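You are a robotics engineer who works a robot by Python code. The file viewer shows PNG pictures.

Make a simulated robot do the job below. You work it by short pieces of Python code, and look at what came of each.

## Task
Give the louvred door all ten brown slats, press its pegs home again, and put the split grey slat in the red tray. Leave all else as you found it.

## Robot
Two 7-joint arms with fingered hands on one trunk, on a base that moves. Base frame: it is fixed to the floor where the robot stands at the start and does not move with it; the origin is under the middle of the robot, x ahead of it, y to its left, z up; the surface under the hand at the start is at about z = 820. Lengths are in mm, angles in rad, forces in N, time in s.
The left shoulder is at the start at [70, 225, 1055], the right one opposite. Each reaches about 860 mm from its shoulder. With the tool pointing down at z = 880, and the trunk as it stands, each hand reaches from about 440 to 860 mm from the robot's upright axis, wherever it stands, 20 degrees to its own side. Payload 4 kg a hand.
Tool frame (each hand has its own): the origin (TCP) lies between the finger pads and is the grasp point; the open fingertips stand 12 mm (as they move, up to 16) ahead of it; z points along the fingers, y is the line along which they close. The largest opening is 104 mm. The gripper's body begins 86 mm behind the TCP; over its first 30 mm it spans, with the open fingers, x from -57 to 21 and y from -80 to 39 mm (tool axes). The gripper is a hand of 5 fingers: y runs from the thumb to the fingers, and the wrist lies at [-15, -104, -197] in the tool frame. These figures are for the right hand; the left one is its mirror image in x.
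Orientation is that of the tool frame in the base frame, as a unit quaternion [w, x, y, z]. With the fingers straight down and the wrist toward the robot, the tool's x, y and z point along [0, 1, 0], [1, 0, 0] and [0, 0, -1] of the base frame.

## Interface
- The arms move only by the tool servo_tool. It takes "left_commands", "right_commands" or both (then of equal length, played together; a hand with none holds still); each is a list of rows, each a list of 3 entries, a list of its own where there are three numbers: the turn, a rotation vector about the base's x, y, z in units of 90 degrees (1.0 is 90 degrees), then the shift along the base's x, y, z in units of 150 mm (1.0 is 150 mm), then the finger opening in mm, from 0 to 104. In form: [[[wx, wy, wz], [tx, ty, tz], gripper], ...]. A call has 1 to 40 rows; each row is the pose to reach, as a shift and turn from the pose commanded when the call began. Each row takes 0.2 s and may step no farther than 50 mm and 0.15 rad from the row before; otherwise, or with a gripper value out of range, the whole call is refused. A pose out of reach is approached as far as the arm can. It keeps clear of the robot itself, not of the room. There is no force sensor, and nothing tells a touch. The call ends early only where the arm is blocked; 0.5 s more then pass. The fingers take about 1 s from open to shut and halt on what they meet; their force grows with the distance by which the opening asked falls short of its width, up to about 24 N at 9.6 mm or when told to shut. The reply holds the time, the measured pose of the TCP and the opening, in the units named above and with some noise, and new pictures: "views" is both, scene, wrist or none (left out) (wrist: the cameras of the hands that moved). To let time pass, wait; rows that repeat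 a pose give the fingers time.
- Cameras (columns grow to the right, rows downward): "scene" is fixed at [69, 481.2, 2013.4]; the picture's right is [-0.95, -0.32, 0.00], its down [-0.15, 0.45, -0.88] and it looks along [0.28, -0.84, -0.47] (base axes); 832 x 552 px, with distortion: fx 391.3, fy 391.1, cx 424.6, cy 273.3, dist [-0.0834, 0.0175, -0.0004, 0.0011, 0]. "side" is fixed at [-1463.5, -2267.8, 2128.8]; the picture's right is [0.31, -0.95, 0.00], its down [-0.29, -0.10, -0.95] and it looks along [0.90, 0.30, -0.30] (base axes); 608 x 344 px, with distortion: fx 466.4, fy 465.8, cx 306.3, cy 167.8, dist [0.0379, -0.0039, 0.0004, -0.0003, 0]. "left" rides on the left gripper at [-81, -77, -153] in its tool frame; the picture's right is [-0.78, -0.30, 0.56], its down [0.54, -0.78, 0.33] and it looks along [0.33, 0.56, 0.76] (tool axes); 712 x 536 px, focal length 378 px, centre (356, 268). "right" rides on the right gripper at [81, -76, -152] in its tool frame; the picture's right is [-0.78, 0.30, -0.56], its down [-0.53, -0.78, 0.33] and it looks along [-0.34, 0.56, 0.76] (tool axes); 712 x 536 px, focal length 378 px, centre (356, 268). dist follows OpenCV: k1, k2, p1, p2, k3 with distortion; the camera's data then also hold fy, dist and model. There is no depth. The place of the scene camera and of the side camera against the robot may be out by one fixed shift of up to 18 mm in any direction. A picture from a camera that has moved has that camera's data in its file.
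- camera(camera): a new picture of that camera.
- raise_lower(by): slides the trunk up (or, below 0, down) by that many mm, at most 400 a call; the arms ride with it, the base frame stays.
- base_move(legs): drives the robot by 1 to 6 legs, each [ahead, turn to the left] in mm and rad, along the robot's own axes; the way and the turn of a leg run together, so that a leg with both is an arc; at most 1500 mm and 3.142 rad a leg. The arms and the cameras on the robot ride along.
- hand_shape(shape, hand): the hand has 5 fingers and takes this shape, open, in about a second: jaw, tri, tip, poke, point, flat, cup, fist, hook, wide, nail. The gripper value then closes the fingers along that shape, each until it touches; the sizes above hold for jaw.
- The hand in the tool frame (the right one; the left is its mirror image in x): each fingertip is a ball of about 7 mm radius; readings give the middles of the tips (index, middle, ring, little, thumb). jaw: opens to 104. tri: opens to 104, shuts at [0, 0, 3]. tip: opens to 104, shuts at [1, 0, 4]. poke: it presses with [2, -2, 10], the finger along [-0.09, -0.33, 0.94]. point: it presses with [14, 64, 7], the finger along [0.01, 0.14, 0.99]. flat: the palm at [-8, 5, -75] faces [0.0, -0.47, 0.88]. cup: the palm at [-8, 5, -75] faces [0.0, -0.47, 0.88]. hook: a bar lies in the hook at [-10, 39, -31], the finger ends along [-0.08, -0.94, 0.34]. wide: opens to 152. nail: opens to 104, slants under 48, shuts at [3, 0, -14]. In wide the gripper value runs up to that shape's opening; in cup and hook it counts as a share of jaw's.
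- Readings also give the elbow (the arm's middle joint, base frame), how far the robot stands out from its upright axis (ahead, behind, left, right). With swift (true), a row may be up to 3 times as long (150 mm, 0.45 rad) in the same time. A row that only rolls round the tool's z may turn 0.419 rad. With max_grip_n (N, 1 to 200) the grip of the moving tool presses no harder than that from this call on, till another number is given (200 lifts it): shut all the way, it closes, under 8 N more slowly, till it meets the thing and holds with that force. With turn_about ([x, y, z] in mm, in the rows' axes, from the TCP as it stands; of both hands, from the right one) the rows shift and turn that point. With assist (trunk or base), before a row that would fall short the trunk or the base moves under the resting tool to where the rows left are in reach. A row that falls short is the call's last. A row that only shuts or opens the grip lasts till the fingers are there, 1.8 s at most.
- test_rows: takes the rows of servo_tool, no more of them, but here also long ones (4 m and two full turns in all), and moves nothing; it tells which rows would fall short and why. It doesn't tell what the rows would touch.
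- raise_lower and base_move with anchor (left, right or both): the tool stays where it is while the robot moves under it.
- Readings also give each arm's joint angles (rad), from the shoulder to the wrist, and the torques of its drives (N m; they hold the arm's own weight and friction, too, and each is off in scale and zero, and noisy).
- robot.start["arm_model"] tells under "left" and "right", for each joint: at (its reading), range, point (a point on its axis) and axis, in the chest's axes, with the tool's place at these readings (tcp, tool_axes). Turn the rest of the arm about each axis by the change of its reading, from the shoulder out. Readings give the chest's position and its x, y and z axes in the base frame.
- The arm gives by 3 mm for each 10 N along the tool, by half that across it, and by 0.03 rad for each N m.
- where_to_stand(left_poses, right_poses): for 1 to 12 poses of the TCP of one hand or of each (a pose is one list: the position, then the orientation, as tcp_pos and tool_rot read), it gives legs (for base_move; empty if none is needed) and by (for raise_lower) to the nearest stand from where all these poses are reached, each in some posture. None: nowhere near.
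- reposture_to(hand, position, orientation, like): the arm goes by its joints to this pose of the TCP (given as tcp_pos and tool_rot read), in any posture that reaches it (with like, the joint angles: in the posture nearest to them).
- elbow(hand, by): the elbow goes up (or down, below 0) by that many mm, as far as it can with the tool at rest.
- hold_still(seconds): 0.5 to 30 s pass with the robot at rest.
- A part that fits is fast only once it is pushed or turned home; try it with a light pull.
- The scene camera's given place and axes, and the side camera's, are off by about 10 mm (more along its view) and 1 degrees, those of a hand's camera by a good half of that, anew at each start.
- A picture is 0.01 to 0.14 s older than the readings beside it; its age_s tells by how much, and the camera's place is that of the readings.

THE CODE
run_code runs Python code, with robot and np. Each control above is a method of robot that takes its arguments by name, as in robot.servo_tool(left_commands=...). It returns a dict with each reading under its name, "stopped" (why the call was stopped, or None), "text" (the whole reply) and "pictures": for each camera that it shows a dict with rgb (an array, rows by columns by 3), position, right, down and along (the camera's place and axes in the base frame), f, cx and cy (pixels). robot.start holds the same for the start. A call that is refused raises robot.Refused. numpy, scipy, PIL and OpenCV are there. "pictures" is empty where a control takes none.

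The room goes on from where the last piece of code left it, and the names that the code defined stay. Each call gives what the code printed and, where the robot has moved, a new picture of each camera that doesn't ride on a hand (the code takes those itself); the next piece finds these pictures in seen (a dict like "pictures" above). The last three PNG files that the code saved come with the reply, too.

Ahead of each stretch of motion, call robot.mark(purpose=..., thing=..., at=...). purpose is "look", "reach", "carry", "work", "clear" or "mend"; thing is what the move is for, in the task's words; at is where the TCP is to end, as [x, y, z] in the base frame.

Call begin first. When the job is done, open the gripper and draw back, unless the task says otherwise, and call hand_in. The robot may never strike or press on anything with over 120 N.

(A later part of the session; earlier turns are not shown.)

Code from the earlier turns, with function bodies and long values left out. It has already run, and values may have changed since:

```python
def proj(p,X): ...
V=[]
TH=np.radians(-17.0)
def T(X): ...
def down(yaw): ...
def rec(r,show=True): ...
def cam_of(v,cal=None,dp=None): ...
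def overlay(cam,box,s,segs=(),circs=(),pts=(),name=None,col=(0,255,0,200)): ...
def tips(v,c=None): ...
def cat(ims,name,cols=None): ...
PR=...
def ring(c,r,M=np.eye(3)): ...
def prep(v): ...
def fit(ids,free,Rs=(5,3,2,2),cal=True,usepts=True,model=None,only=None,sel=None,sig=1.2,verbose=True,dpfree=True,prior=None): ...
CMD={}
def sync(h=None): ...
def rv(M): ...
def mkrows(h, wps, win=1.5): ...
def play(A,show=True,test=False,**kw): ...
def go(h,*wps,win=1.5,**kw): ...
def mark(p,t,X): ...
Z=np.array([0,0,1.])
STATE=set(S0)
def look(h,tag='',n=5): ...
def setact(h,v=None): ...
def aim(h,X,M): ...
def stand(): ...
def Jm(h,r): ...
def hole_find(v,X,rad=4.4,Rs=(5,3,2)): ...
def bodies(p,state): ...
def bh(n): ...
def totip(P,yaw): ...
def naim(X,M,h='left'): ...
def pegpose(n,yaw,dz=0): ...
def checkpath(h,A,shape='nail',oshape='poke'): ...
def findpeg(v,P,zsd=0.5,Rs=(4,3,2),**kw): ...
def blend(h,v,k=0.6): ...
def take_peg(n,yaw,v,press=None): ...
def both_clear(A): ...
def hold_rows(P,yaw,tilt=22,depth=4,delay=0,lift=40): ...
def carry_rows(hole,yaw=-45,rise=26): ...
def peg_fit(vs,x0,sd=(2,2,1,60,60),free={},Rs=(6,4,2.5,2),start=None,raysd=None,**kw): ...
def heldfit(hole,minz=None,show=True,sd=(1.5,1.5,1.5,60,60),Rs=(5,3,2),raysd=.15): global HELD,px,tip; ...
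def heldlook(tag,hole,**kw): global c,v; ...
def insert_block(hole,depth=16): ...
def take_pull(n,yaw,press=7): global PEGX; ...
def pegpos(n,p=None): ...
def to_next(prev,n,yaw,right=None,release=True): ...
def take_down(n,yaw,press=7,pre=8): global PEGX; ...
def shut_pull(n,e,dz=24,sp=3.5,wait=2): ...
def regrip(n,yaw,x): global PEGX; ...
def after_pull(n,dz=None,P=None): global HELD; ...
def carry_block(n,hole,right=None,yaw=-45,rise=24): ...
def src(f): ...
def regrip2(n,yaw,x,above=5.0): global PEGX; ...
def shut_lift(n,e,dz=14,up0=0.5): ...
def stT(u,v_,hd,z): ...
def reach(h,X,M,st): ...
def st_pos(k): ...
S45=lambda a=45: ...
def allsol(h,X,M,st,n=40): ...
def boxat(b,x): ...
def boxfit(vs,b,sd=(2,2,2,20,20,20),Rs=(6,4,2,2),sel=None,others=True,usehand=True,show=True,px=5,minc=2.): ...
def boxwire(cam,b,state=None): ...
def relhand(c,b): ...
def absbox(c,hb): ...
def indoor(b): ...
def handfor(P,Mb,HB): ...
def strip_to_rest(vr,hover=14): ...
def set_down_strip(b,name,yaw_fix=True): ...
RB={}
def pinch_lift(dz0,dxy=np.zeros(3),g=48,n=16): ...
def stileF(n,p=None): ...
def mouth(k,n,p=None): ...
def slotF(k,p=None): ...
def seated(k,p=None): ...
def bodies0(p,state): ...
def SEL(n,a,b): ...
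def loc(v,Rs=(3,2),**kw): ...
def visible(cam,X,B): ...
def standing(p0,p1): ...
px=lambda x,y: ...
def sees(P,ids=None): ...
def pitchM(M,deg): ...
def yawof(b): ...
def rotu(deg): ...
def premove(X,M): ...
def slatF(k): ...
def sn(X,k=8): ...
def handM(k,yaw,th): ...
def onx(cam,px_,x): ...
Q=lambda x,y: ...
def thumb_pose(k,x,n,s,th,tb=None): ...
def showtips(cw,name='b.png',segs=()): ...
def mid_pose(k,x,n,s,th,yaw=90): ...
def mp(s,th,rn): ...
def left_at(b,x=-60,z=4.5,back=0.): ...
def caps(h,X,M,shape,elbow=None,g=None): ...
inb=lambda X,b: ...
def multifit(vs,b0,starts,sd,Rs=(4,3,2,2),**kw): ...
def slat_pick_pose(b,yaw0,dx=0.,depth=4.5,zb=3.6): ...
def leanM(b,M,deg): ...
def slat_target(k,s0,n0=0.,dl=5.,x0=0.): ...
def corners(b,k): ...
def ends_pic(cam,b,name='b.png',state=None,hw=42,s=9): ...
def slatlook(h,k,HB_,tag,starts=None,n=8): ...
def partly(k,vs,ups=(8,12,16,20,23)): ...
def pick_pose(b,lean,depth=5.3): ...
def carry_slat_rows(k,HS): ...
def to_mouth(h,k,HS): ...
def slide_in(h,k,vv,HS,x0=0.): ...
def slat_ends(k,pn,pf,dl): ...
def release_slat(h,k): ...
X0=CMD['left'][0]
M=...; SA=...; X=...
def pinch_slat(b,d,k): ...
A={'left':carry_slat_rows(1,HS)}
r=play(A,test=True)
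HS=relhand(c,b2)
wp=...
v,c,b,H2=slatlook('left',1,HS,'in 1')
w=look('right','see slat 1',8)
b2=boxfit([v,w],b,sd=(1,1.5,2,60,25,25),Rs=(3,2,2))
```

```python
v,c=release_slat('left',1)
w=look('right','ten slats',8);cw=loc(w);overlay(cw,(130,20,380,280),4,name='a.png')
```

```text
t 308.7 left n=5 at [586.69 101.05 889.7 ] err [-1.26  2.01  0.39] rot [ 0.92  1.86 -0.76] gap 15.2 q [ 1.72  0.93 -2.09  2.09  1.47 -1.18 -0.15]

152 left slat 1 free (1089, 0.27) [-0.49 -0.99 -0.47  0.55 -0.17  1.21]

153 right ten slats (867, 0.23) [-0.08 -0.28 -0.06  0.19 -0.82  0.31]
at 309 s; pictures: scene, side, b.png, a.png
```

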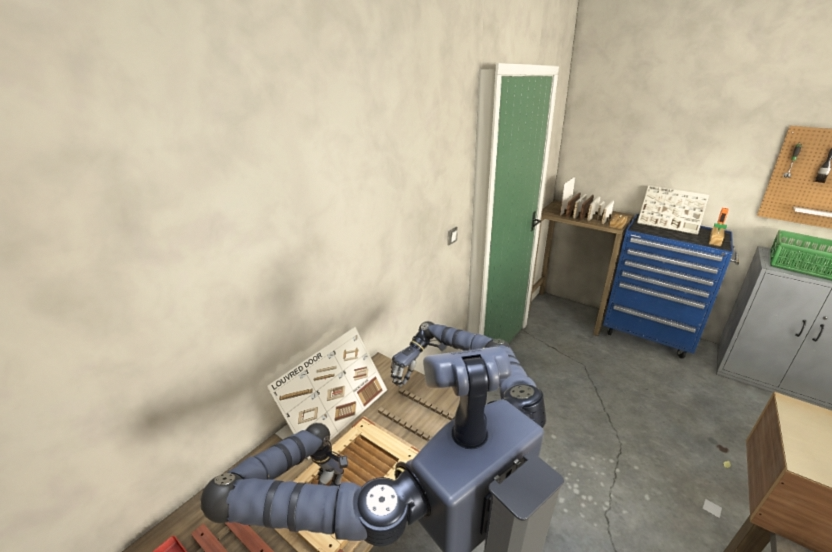

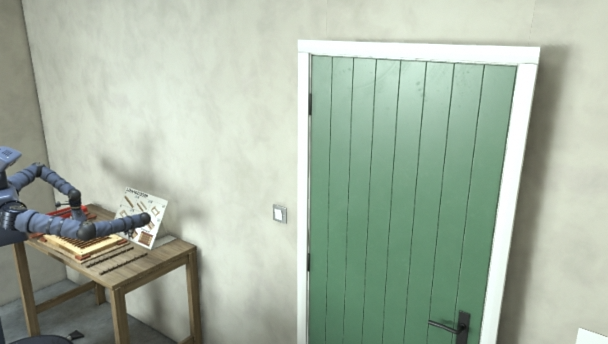

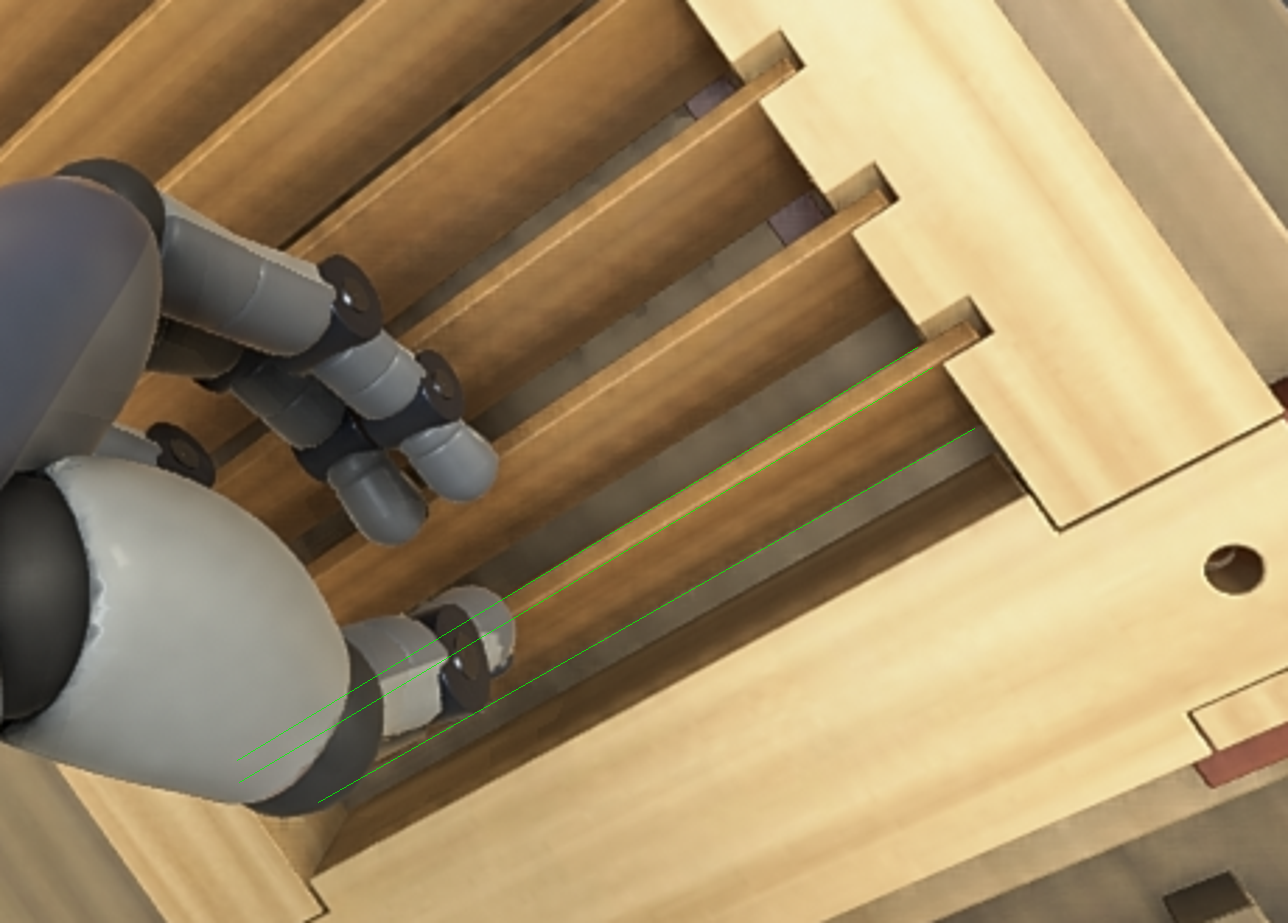

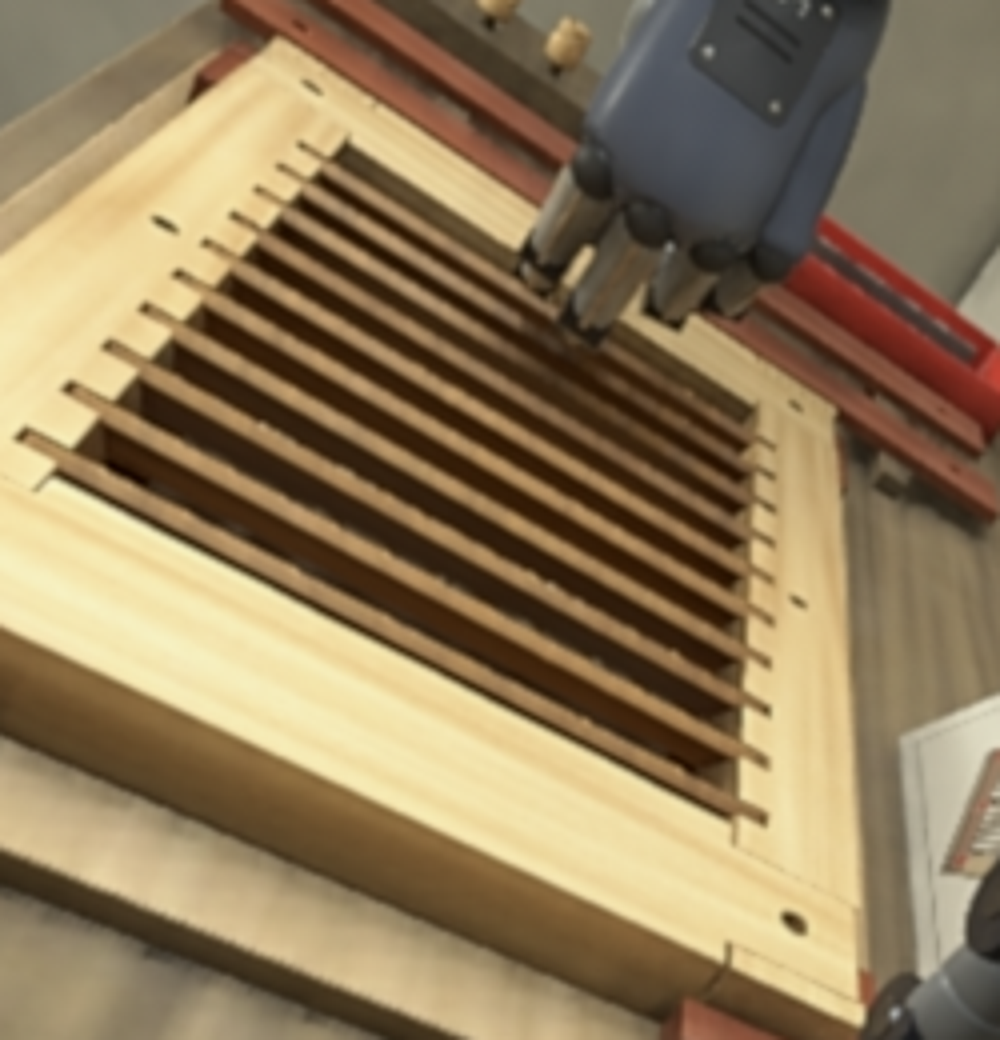

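```python
STATE.add(1)
for i in(152,153): V[i]['state']=set(STATE)
for i in(133,143): V[i]['state']=V[i]['state']|{8 if i==133 else 4}
ids=[133,143,144,148,150,152,153]
fit(ids,dict(fu=1,fv=1,fa=4,nu=1,nv=1,na=4,Lv=1,La=5,Rv=1,Ra=5),Rs=(3,2,2),cal=False,usepts=False,sel=SEL)
def hole0(n):
    o,R,sg=stileF(n[0]);return o+R@np.array([0,{'l':1,'m':0,'r':-1}[n[1]]*PR['pv'],0])
HO={}
for n in['nl','nm','nr','fl','fm','fr']:
    o=[]
    for i in range(106,154):
        vv=V[i];cam=cam_of(vv);q=proj(cam,hole0(n));prep(vv)
        if not(15<q[0]<695 and 15<q[1]<520) or vv['hand'][int(q[1]),int(q[0])] or 'dp' not in vv: continue
        X,rad,e_=hole_find(vv,hole0(n),4.0,Rs=(3,2,2));dist=np.linalg.norm(cam['position']-X);el=(cam['position'][2]-X[2])/dist
        if e_<0.35 and el>0.45: o.append((i,T(X-hole0(n))[:2].round(1).tolist(),round(rad,1),int(dist)))
    print(n,o[-7:]);HO[n]=o
```

```text
fu -0.22(0.07), fv -0.81(0.09), fa -5.29(0.55), nu -1.00(0.05), nv -0.34(0.08), na -5.72(0.43), Lv -0.57(0.07), La -2.17(0.85), Rv -0.18(0.10), Ra -0.48(1.49)
133 right C free (1026, 0.16) [ 0.03 -0.31 -1.16  1.18 -0.09  1.21]
143 left slat 4 free (1261, 0.15) [-0.74 -0.74 -0.39  0.7   0.59 -0.9 ]
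144 left over A (57, 0.22) [ 0.25  0.45  0.15  0.11 -0.05  0.05]
148 left at mouth 1 (1094, 0.2) [-0.73 -1.09  0.35  1.58  0.56  0.94]
150 left in 1 (1068, 0.22) [-1.47 -0.97 -0.18  0.24  0.57 -0.27]
152 left slat 1 free (1168, 0.2) [-0.54 -1.28 -0.45 -0.07  0.43  0.76]
153 right ten slats (900, 0.21) [ 0.02 -0.17 -0.23  0.2  -0.61  0.36]
nl [(113, [0.6, 0.7], np.float64(4.5), 202), (115, [0.6, 0.7], np.float64(4.5), 202), (116, [-1.2, -1.3], np.float64(4.0), 341), (147, [0.3, 0.5], np.float64(4.5), 232), (148, [0.4, 0.3], np.float64(4.6), 223), (150, [0.5, 0.2], np.float64(4.6), 212), (152, [0.5, 0.4], np.float64(4.5), 232)]
nm [(140, [-0.0, 0.2], np.float64(4.1), 185), (142, [-0.1, 0.2], np.float64(4.1), 188), (143, [0.0, -0.1], np.float64(4.1), 201), (147, [0.1, -0.0], np.float64(4.0), 224), (148, [0.0, -0.2], np.float64(4.1), 218), (150, [0.1, -0.3], np.float64(4.1), 204), (152, [0.0, -0.2], np.float64(4.1), 214)]
nr [(107, [0.5, -0.2], np.float64(4.0), 387), (139, [0.2, -0.1], np.float64(3.9), 390), (141, [0.2, -0.1], np.float64(3.9), 390), (149, [0.2, -0.1], np.float64(3.9), 390), (151, [0.1, -0.0], np.float64(4.0), 390), (153, [0.2, -0.2], np.float64(3.9), 390)]
fl [(115, [-1.6, 1.0], np.float64(4.4), 313), (116, [-0.9, 0.5], np.float64(4.0), 350), (120, [-0.4, 0.1], np.float64(3.6), 350), (122, [-0.9, 0.5], np.float64(4.0), 350), (147, [-1.4, 0.7], np.float64(4.5), 301), (150, [-1.4, 0.3], np.float64(4.5), 287), (152, [-1.4, 0.3], np.float64(4.4), 302)]
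fm [(120, [0.3, 0.4], np.float64(3.9), 253), (122, [0.3, 0.5], np.float64(3.9), 253), (128, [0.1, 0.5], np.float64(3.9), 257), (130, [0.0, 0.6], np.float64(3.9), 246), (131, [0.0, 0.6], np.float64(3.9), 236), (132, [0.1, 0.6], np.float64(3.9), 240), (133, [0.1, 0.1], np.float64(3.9), 256)]
fr [(141, [-1.1, -0.1], np.float64(3.7), 406), (142, [-1.3, 0.3], np.float64(4.4), 316), (143, [-1.5, 0.3], np.float64(4.4), 318), (147, [-1.5, 1.0], np.float64(4.5), 384), (149, [-1.0, -0.1], np.float64(3.8), 407), (151, [-1.2, -0.2], np.float64(3.7), 407), (153, [-1.1, -0.3], np.float64(3.8), 406)]
at 309 s; pictures: none, as the robot has not moved
```

```python
LEG=(-116.,np.radians(4.1))
s0=stand();hd=s0[2];d=LEG[0]*np.array([np.cos(hd+LEG[1]/2),np.sin(hd+LEG[1]/2),0]);o0=np.array([s0[0],s0[1],0]);print('new stand',T(o0+d),np.degrees(hd+LEG[1]-TH))
def strip_grip(b,dy=-4.5,dz=0.8):
    a=np.degrees(np.arctan2(*T(b[1][:,0])[1::-1]));M=down(a);return b[0]+b[1]@np.array([0,dy,dz])-M@np.array([0,-0.5,3.8]),M
Xg,Mg=strip_grip(RB['fs']);print(T(Xg),T(Mg[:,1]))
X,M=premove(Xg+Z*55,Mg);print(T(X));mark('reach','far red strip',Xg);X0=CMD['left'][0]
A={'left':mkrows('left',[(X0*0.9+X*0.1+Z*30,None,24,20),(X+Z*15,M,56,34),(X,None,56,14)],2)};r=play(A,test=True)
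if 'every row' in r['text']:
    play(A);r=rec(robot.base_move(legs=[[LEG[0],LEG[1]]]));sync();print(T(np.r_[stand()[:2],0]),np.degrees(stand()[2]-TH),stand()[3])
    v=look('left','over fs on rests');c=loc(v);w=look('right','after base');cw=loc(w)
    cat([overlay(c,(0,0,712,536),1.3,boxwire(c,RB['fs'])+boxwire(c,RB['ns']),tips(v)),overlay(cw,(0,0,712,536),1.3)],'b.png')
```

```text
new stand [29.79  0.3   0.  ] -12.72037165899635
[625.9  384.   839.78] [-0.01 -1.    0.  ]
[763.97 310.82 894.78]
13 rows: every row is in reach
left fingertips at the last pose, as now bent (base frame): [[807.0, 65.0, 892.0], [823.0, 58.0, 892.0], [846.0, 72.0, 955.0], [858.0, 69.0, 960.0], [826.0, 89.0, 893.0]]
t 311.6 left n=13 at [763.86 311.65 896.4 ] err [-0.11  0.83  1.62] rot [-1.56 -4.19 -3.4 ] gap 54.1 q [ 1.49  1.21 -1.87  1.01  2.43 -1.31 -1.79]
t 313.4 stopped None
  left T=[625.78 386.03 896.8 ] z=[0.002, 0.0, -1.0] y=[-0.011, -1.0, -0.0] gap 54.2
  right T=[ 564.45 -299.56  951.2 ] z=[-0.026, 0.371, -0.928] y=[0.108, 0.924, 0.366] gap 13.4
[33.28  0.24  0.  ] -12.584976596867653 1210.1

154 left over fs on rests (558, 0.17) [-0.38 -0.83 -0.46  1.09  0.12 -0.62]

155 right after base (736, 0.22) [ 0.64  0.4   0.62  0.61 -0.97 -0.65]
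at 313 s; pictures: scene, side, b.png
```

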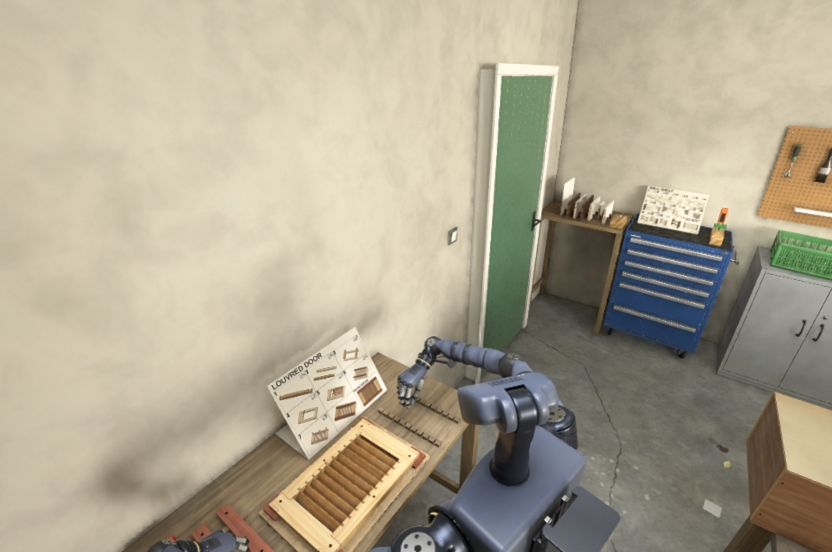

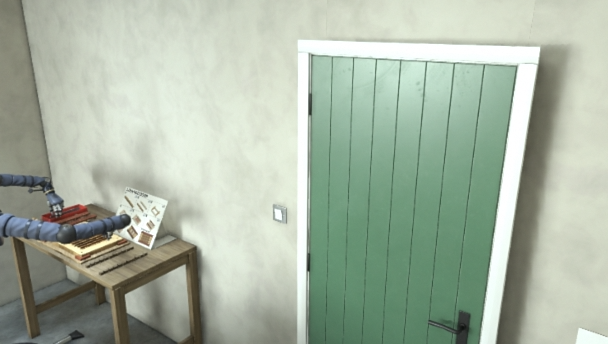

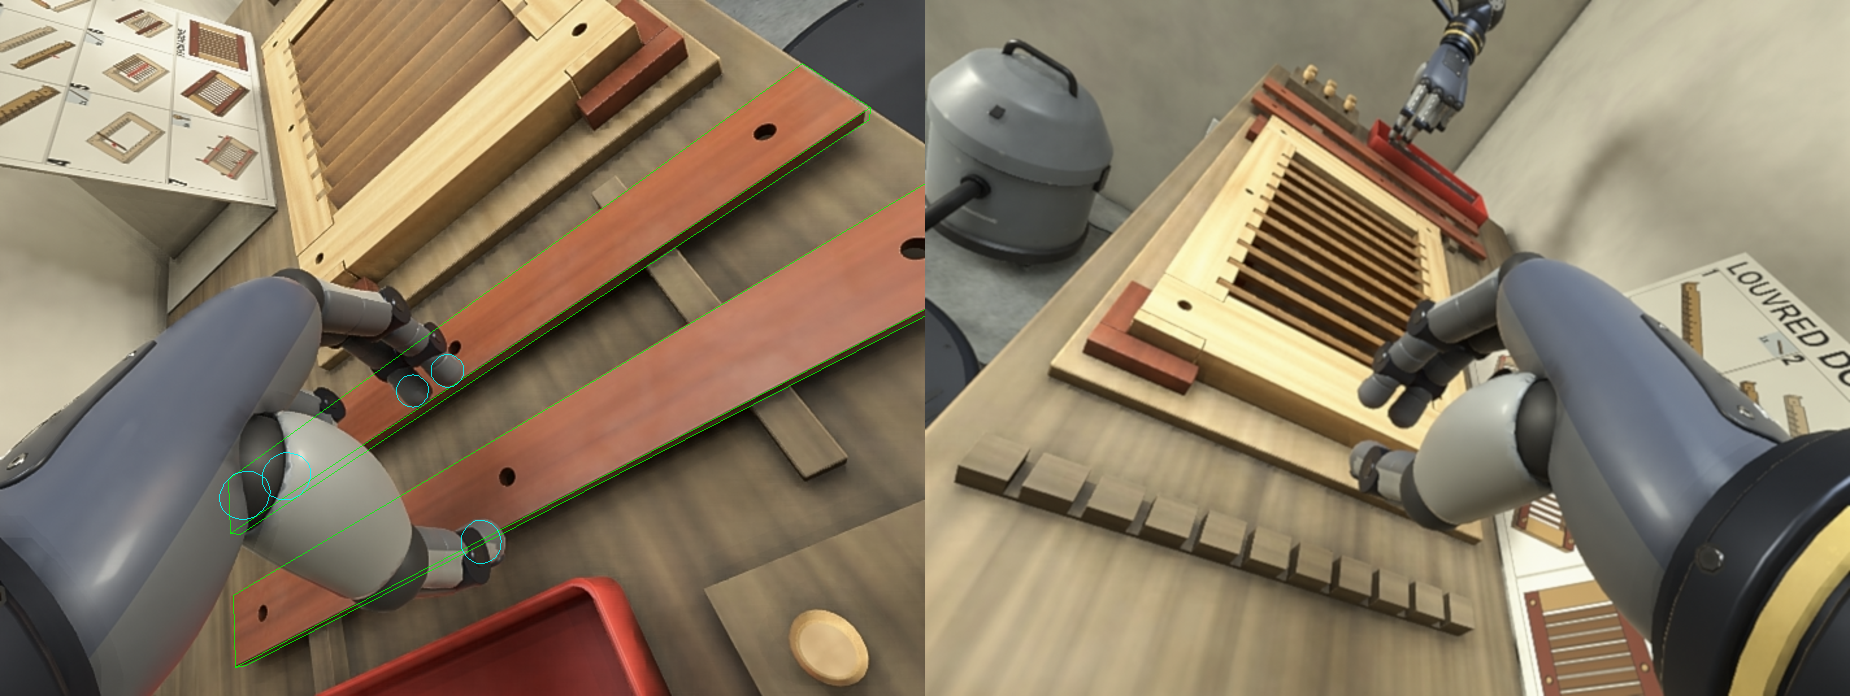

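```python
LONG=lambda n,a,b_:a[1]!=b_[1]
def strip_holes(vs,b,ys=(-180.5,0,180.5),Rs=(6,3,2)):
    o=[]
    for vv in vs:
        cam=cam_of(vv);prep(vv)
        for y in ys:
            P=b[0]+b[1]@np.array([0,y,b[2][2]]);q=proj(cam,P)
            if not(12<q[0]<700 and 12<q[1]<524) or vv['hand'][int(q[1]),int(q[0])]: continue
            X,rad,e_=hole_find(vv,P,4.4,Rs=Rs);d=P-cam['position'];dist=np.linalg.norm(d);el=-d[2]/dist
            if e_<0.4 and 3.6<rad<5.0: o.append((vv['cam'][0],y,inb(X,b)[:2]-[0,y],(el*200/dist)**2))
    return o
def stripfit(vs,b0,sd=(2,.01,1.5,30,30,25),Rs=(8,5,3,2,2),show=True):
    b=boxfit(vs,b0,sd=sd,Rs=Rs,sel=LONG,show=False)
    for it in range(2):
        o=strip_holes(vs,b,Rs=(7,4,2) if it==0 else(3,2))
        if o: b=(b[0]+b[1][:,1]*np.average([t[2][1] for t in o],weights=[t[3] for t in o]),b[1],b[2])
    if show: print('holes',[(t[0],t[1],t[2].round(1).tolist(),round(t[3],2)) for t in strip_holes(vs,b,Rs=(3,2))])
    return b
def stripwire(cam,b): return boxwire(cam,b)+[ring(b[0]+b[1]@np.array([0,y,b[2][2]]),4.4) for y in(-180.5,0,180.5)]
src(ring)
for n in('fs','ns'):
    RB[n]=stripfit([v],RB[n],sd=(2,.01,.3,1,1,10));print(n,T(RB[n][0]))
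blend('left',v,0.6);X,M=aim('left',*strip_grip(RB['fs']))
go('left',(X+Z*14,M,56,20),(X,None,54,6),win=1)
v=look('left','at fs');c=loc(v);b=stripfit([v],RB['fs'],sd=(1,.01,.3,1,1,5));tp=[inb(t[0],b) for t in tips(v)];print(tp)
overlay(c,(200,200,520,480),3,stripwire(c,b),tips(v),name='b.png')
```

```text
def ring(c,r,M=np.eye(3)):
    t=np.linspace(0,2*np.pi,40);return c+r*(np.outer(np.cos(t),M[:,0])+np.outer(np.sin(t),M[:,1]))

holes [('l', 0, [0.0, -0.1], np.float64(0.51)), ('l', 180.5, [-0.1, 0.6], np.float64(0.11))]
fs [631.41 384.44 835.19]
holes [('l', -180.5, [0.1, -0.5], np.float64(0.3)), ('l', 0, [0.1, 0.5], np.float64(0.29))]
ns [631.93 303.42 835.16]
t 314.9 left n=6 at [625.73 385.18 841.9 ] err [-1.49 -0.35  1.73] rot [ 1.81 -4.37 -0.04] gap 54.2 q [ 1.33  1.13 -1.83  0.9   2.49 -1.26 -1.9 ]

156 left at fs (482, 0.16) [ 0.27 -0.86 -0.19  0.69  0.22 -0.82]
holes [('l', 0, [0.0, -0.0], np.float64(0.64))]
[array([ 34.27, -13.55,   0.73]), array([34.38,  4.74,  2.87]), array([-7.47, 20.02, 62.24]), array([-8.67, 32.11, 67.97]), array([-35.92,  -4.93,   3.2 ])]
at 315 s; pictures: scene, side, b.png
```

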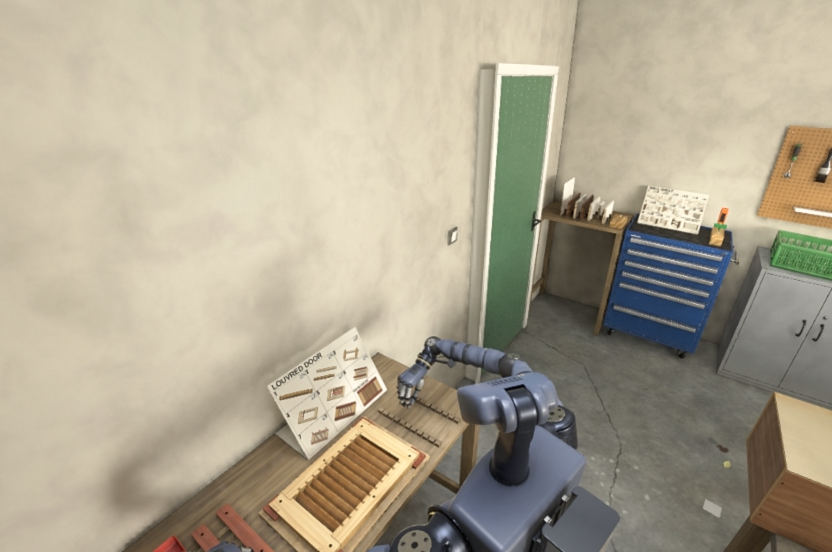

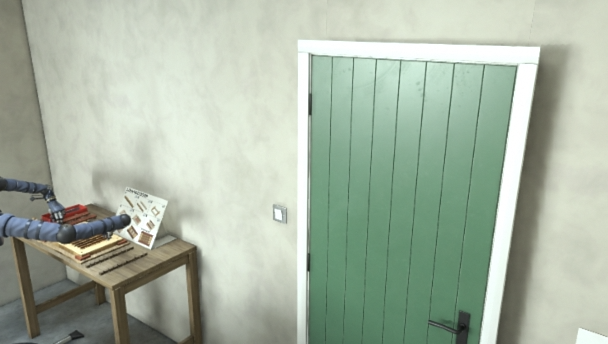

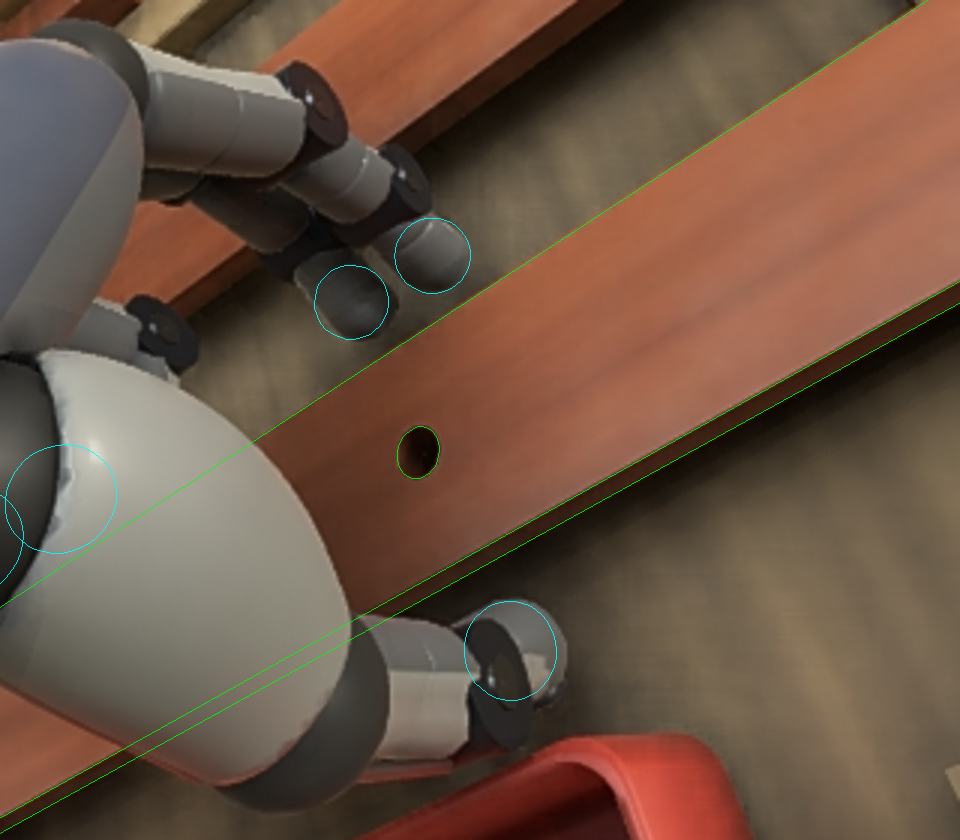

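```python
def strip_home(n,du=0.,dv=0.):
    o,R,sg=stileF(n);return o+R@np.array([du,dv,3.72]),R
def strip_err(b,n):
    P,R=strip_home(n);return [((b[0]+b[1][:,1]*y-P-R[:,1]*y)@R).round(2) for y in(-180.5,0,180.5)],'roll %.0f'%(rv(R.T@b[1])[1]*1000)
def strip_rows(n,HB,hover=13):
    P,R=strip_home(n);X,M=naim(*handfor(P,R,HB));X0=CMD['left'][0]
    return mkrows('left',[(np.r_[X0[:2],905],None,0,20),(np.r_[(X0*0.1+X*0.9)[:2],918],M,0,32),(X+Z*(hover+14),None,0,20),(X+Z*hover,None,0,10)],2.5)
mark('carry','far red strip',strip_home('f')[0])
pinch_lift(-1.6,g=48,n=18)
v=look('left','fs lifted');c=loc(v);b=stripfit([v],(b[0]+Z*22,b[1],b[2]),sd=(3,.01,2,30,30,30));HB=relhand(c,b);print(HB)
overlay(c,(0,0,712,536),1.3,stripwire(c,b),name='a.png')
A={'left':strip_rows('f',HB)};r=play(A,test=True)
if 'every row' in r['text'] and abs(HB[0][2]-4)<3:
    play(A);v=look('left','fs over stile',8);c=loc(v);w=look('right','see fs',8);cw=loc(w)
    b=stripfit([v,w],absbox(c,HB),sd=(1.5,.01,1,20,20,25));print(strip_err(b,'f'),relhand(c,b))
    cat([overlay(c,(0,0,712,536),1.3,stripwire(c,b)),overlay(cw,(300,100,520,320),3.2,stripwire(cw,b))],'b.png')
```

```text
t 317.4 left n=6 at [626.07 385.07 860.8 ] err [-1.14 -0.45  0.23] rot [ 3.79 -4.09  1.94] gap 34.2 q [ 1.37  1.17 -1.82  0.95  2.45 -1.27 -1.84]

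157 left fs lifted (519, 0.16) [-0.74 -1.17  0.54  0.18  0.09 -0.57]
holes [('l', 0, [-0.1, 0.0], np.float64(0.66))]
(array([ 3.95, -0.53,  2.62]), array([[ 0.  ,  1.  ,  0.  ],
       [ 1.  , -0.  ,  0.02],
       [ 0.02,  0.  , -1.  ]]), array([ 20.09, 209.41,   3.72]))
21 rows: every row is in reach
left fingertips at the last pose, as now bent (base frame): [[687.0, -220.0, 874.0], [692.0, -204.0, 874.0], [666.0, -179.0, 941.0], [670.0, -168.0, 946.0], [642.0, -197.0, 874.0]]
t 322.0 left n=21 at [697.67  -2.01 875.6 ] err [-0.37 -0.95 -2.46] rot [4.66 2.15 0.24] gap 34.2 q [ 1.53  0.49 -1.95  1.48  0.85 -1.04  1.54]

158 left fs over stile (1018, 0.33) [-0.52  0.16  0.86 -0.34  0.45  1.2 ]

159 right see fs (731, 0.22) [ 0.87 -0.38  0.78  1.11 -1.68 -0.66]
holes [('l', 0, [0.0, -0.0], np.float64(0.65)), ('r', 180.5, [0.4, 0.3], np.float64(0.01))]
([array([0.09, 1.69, 9.76]), array([-0.24,  1.69, 10.32]), array([-0.58,  1.69, 10.88])], 'roll 1') (array([ 4.36, -0.44,  3.21]), array([[ 0.  ,  1.  , -0.  ],
       [ 1.  , -0.  ,  0.01],
       [ 0.01, -0.  , -1.  ]]), array([ 20.09, 209.41,   3.72]))
at 322 s; pictures: scene, side, a.png, b.png
```

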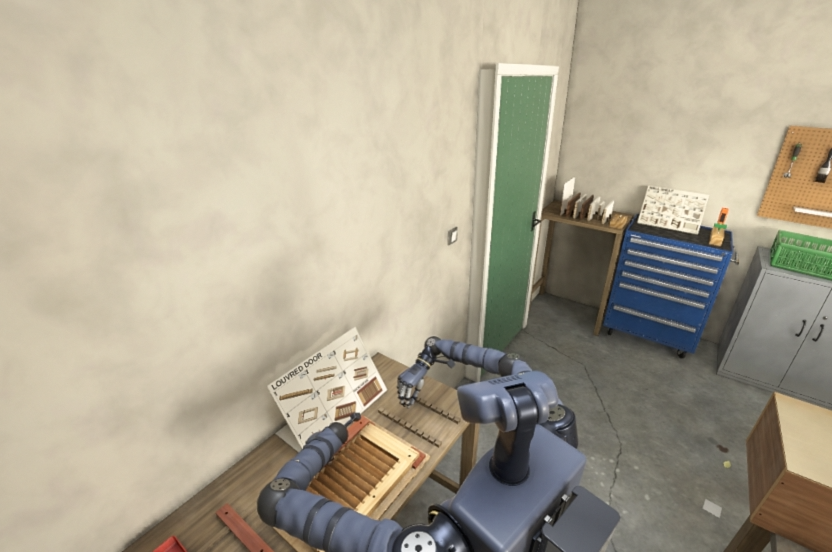

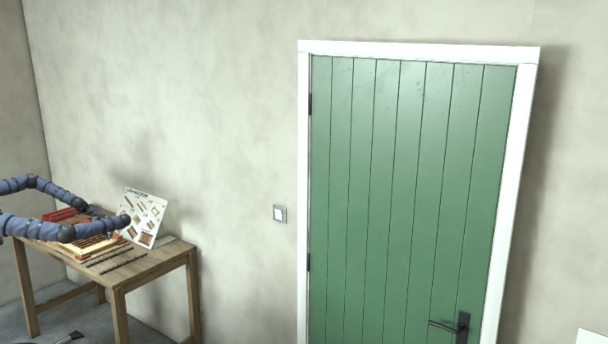

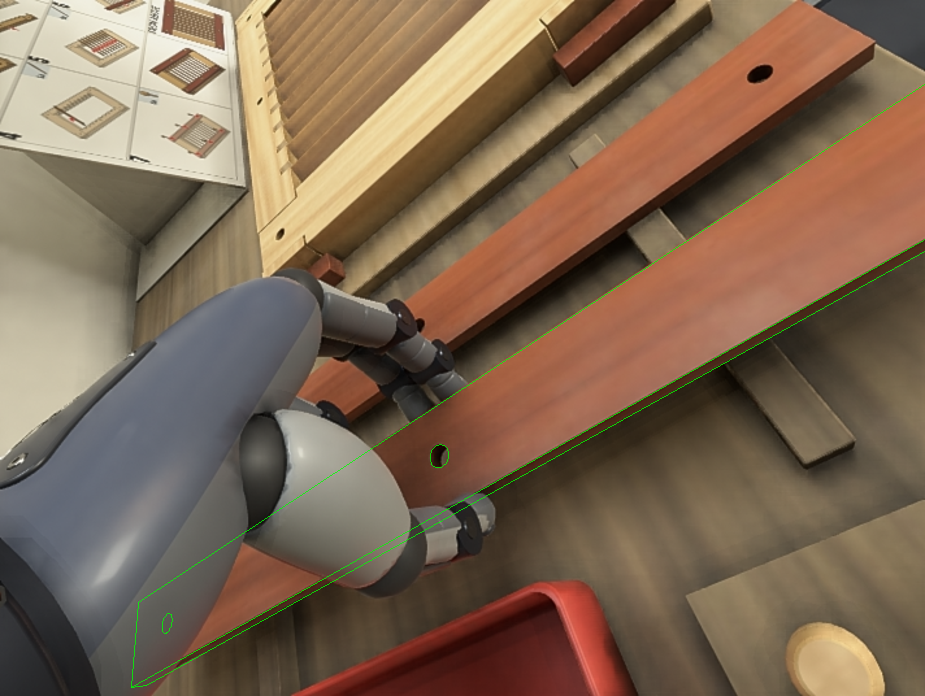

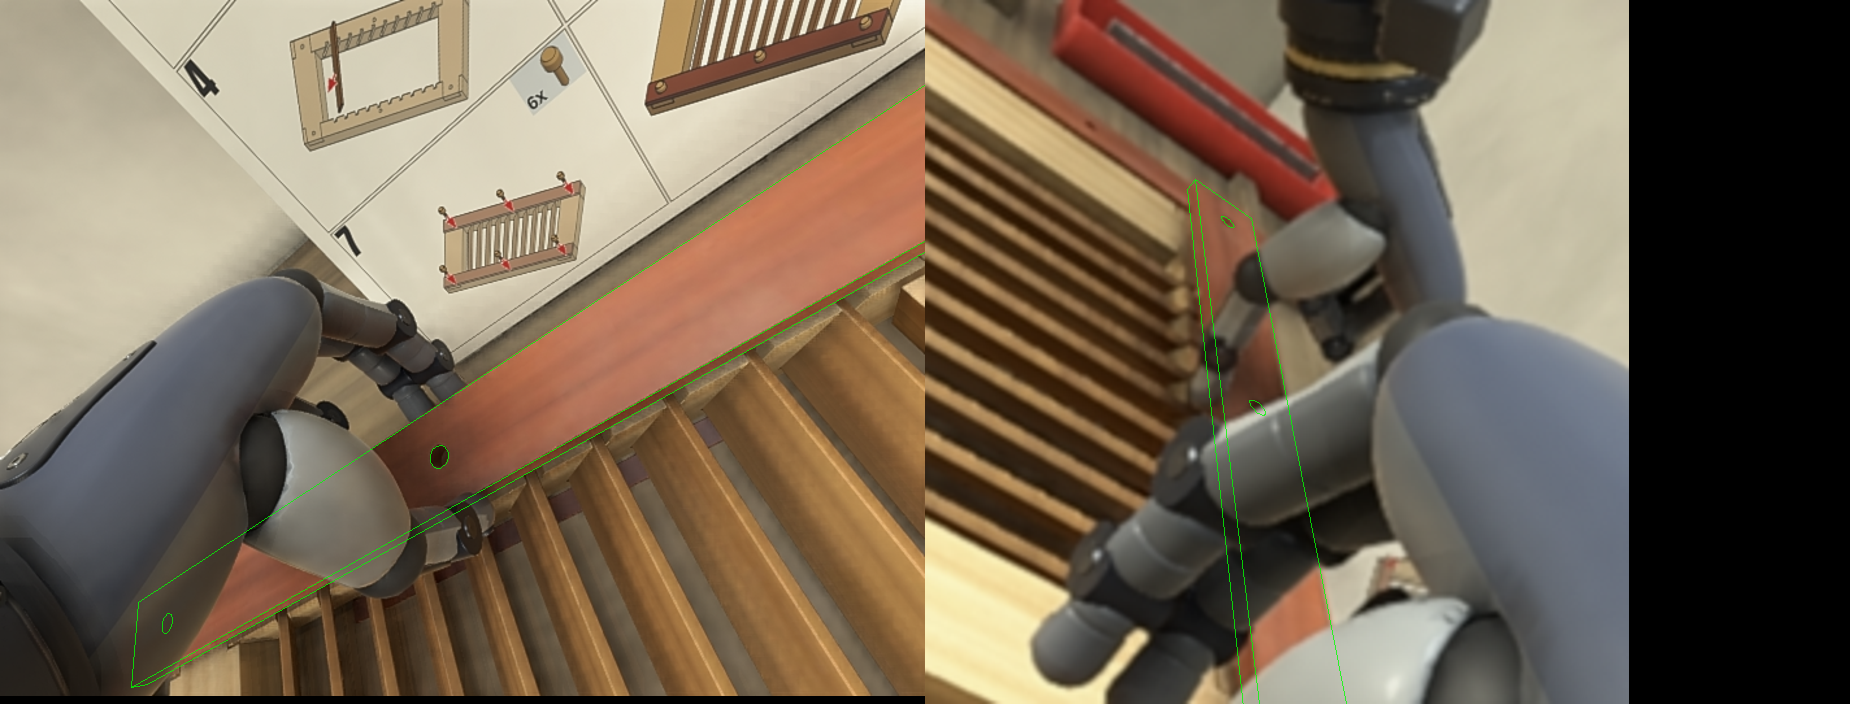

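```python
HB=relhand(c,b);blend('left',v,0.6)
P,R=strip_home('f',-0.3,0.3);X,M=aim('left',*handfor(P,R,HB))
go('left',(X+Z*6,M,0,3),(X+Z*1.5,None,0,2.5),win=1)
v=look('left','fs low',8);c=loc(v);w=look('right','see fs',8);cw=loc(w)
b=stripfit([v,w],absbox(c,HB),sd=(1,.01,.7,8,10,10),Rs=(4,3,2,2));print(strip_err(b,'f'),relhand(c,b)[0])
overlay(c,(100,60,712,536),2,stripwire(c,b),name='b.png')
```

```text
t 323.3 left n=5 at [696.85  -2.05 867.3 ] err [-1.   -0.13 -1.12] rot [7.17 0.47 1.27] gap 34.2 q [ 1.54  0.48 -1.97  1.47  0.85 -1.03  1.56]

160 left fs low (1055, 0.28) [-0.04 -0.22  0.45 -0.34  0.07  0.95]

161 right see fs (730, 0.21) [ 0.87 -0.33  0.78  1.14 -1.59 -0.57]
holes [('l', 0, [0.0, 0.0], np.float64(0.65))]
([array([-0.47,  0.72,  1.42]), array([-0.47,  0.72,  1.44]), array([-0.47,  0.72,  1.46])], 'roll -5') [ 4.54 -0.26  3.52]
at 323 s; pictures: scene, side, b.png
```

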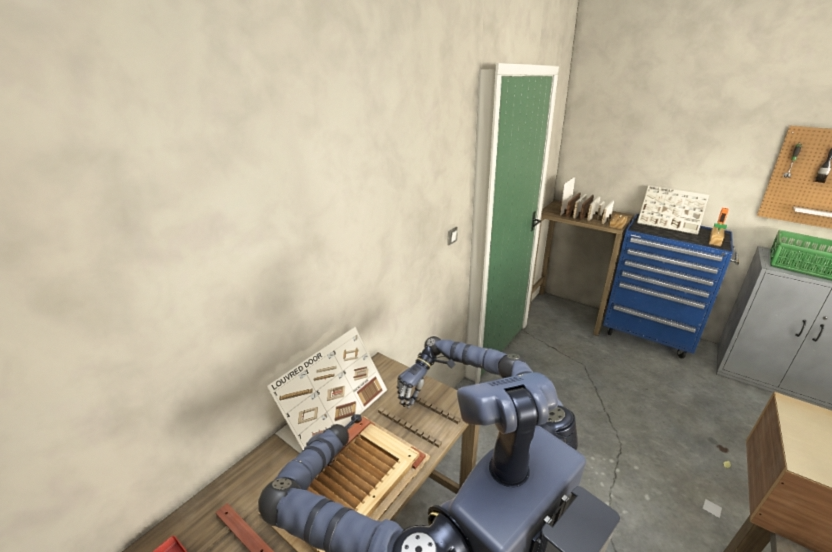

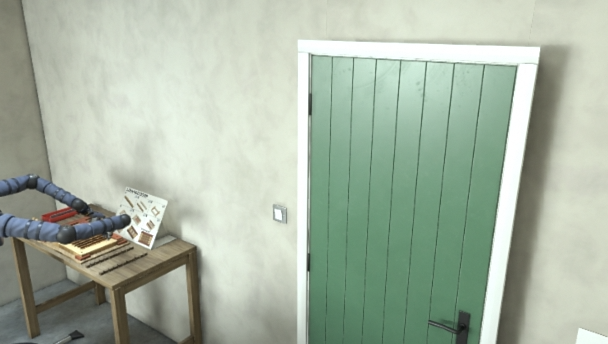

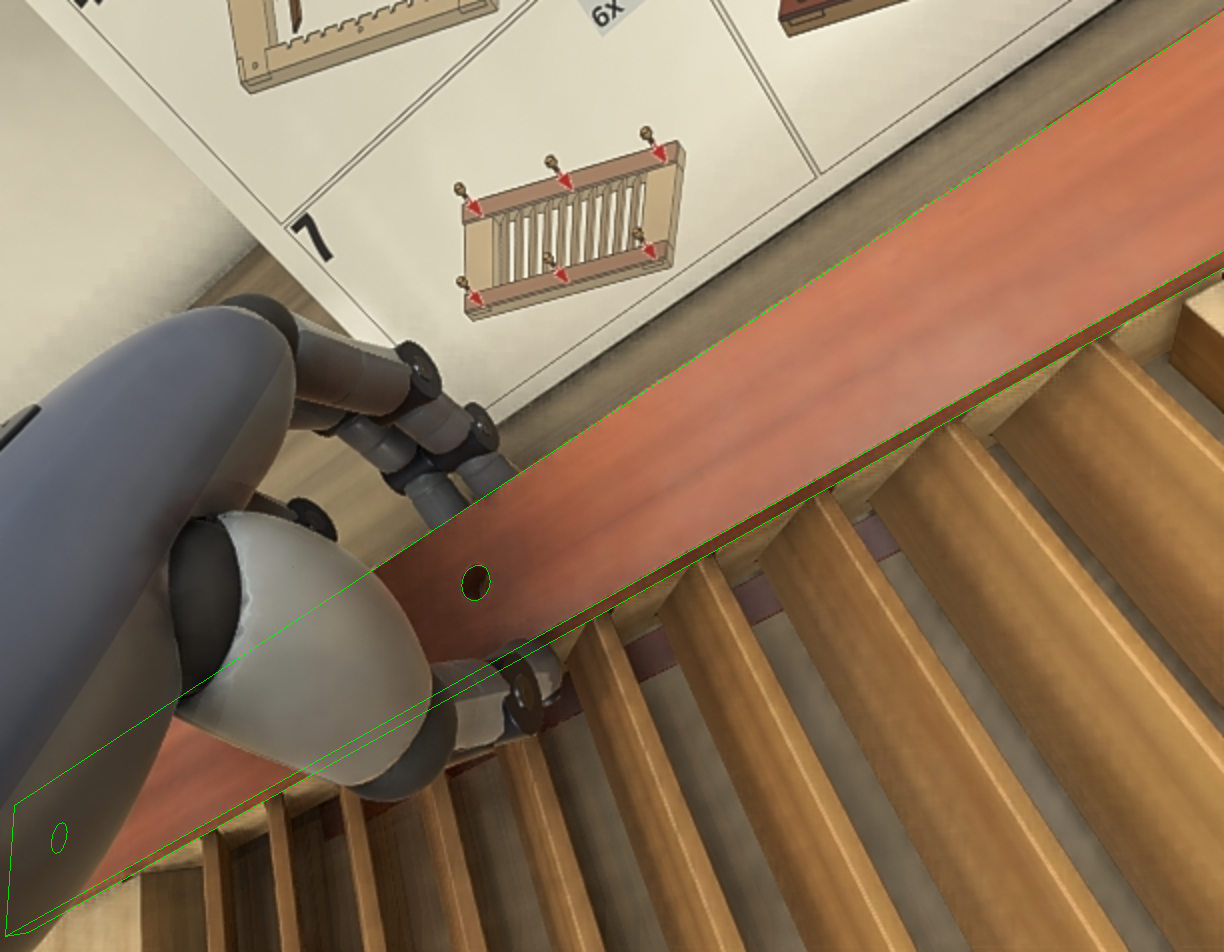

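```python
go('left',(CMD['left'][0]+R@np.array([0.1,-0.45,-2.6]),None,0,1.5),win=0.5)
v=look('left','fs down',6);c=loc(v);b=stripfit([v],absbox(c,relhand(cam_of(V[160]),b)),sd=(1,.01,.5,3,6,5),Rs=(3,2,2));print(strip_err(b,'f'))
mark('clear','far red strip',CMD['left'][0]+Z*40)
play({'left':np.array([[0,0,0,0,0,0,38],[0,0,0,0,0,0,54.]])})
v=look('left','fs placed',8);c=loc(v);w=look('right','see fs',8);cw=loc(w)
b=stripfit([v,w],(*strip_home('f',-0.3,0.3),b[2]),sd=(2,.01,.15,.5,1,10),Rs=(5,3,2,2));print(strip_err(b,'f'))
overlay(c,(100,60,712,536),2,stripwire(c,b),name='b.png')
```

```text
t 324.3 left n=3 at [697.02  -2.62 866.7 ] err [-0.92 -0.25  0.88] rot [7.17 0.47 1.27] gap 34.2 q [ 1.53  0.47 -1.97  1.46  0.85 -1.02  1.56]

162 left fs down (1037, 0.33) [-0.16 -0.22 -0.42 -1.26 -0.46  1.6 ]
holes [('l', 0, [0.0, 0.0], np.float64(0.64))]
([array([0.02, 0.39, 0.1 ]), array([0.18, 0.39, 0.04]), array([ 0.33,  0.39, -0.03])], 'roll -5')
t 325.8 left n=2 at [697.58  -2.04 864.5 ] err [-0.37  0.33 -1.32] rot [7.17 0.47 1.27] gap 54.0 q [ 1.53  0.47 -1.97  1.46  0.84 -1.02  1.56]

163 left fs placed (999, 0.34) [-0.73  0.29  0.39 -1.13  0.18  1.76]

164 right see fs (726, 0.21) [ 0.68 -0.32  0.73  1.16 -1.26 -0.45]
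holes [('l', 0, [-0.0, -0.0], np.float64(0.65)), ('r', 180.5, [-0.4, 1.3], np.float64(0.01))]
([array([-0.04,  0.39,  0.09]), array([0.14, 0.39, 0.08]), array([0.33, 0.39, 0.07])], 'roll -0')
at 326 s; pictures: scene, side, b.png
```

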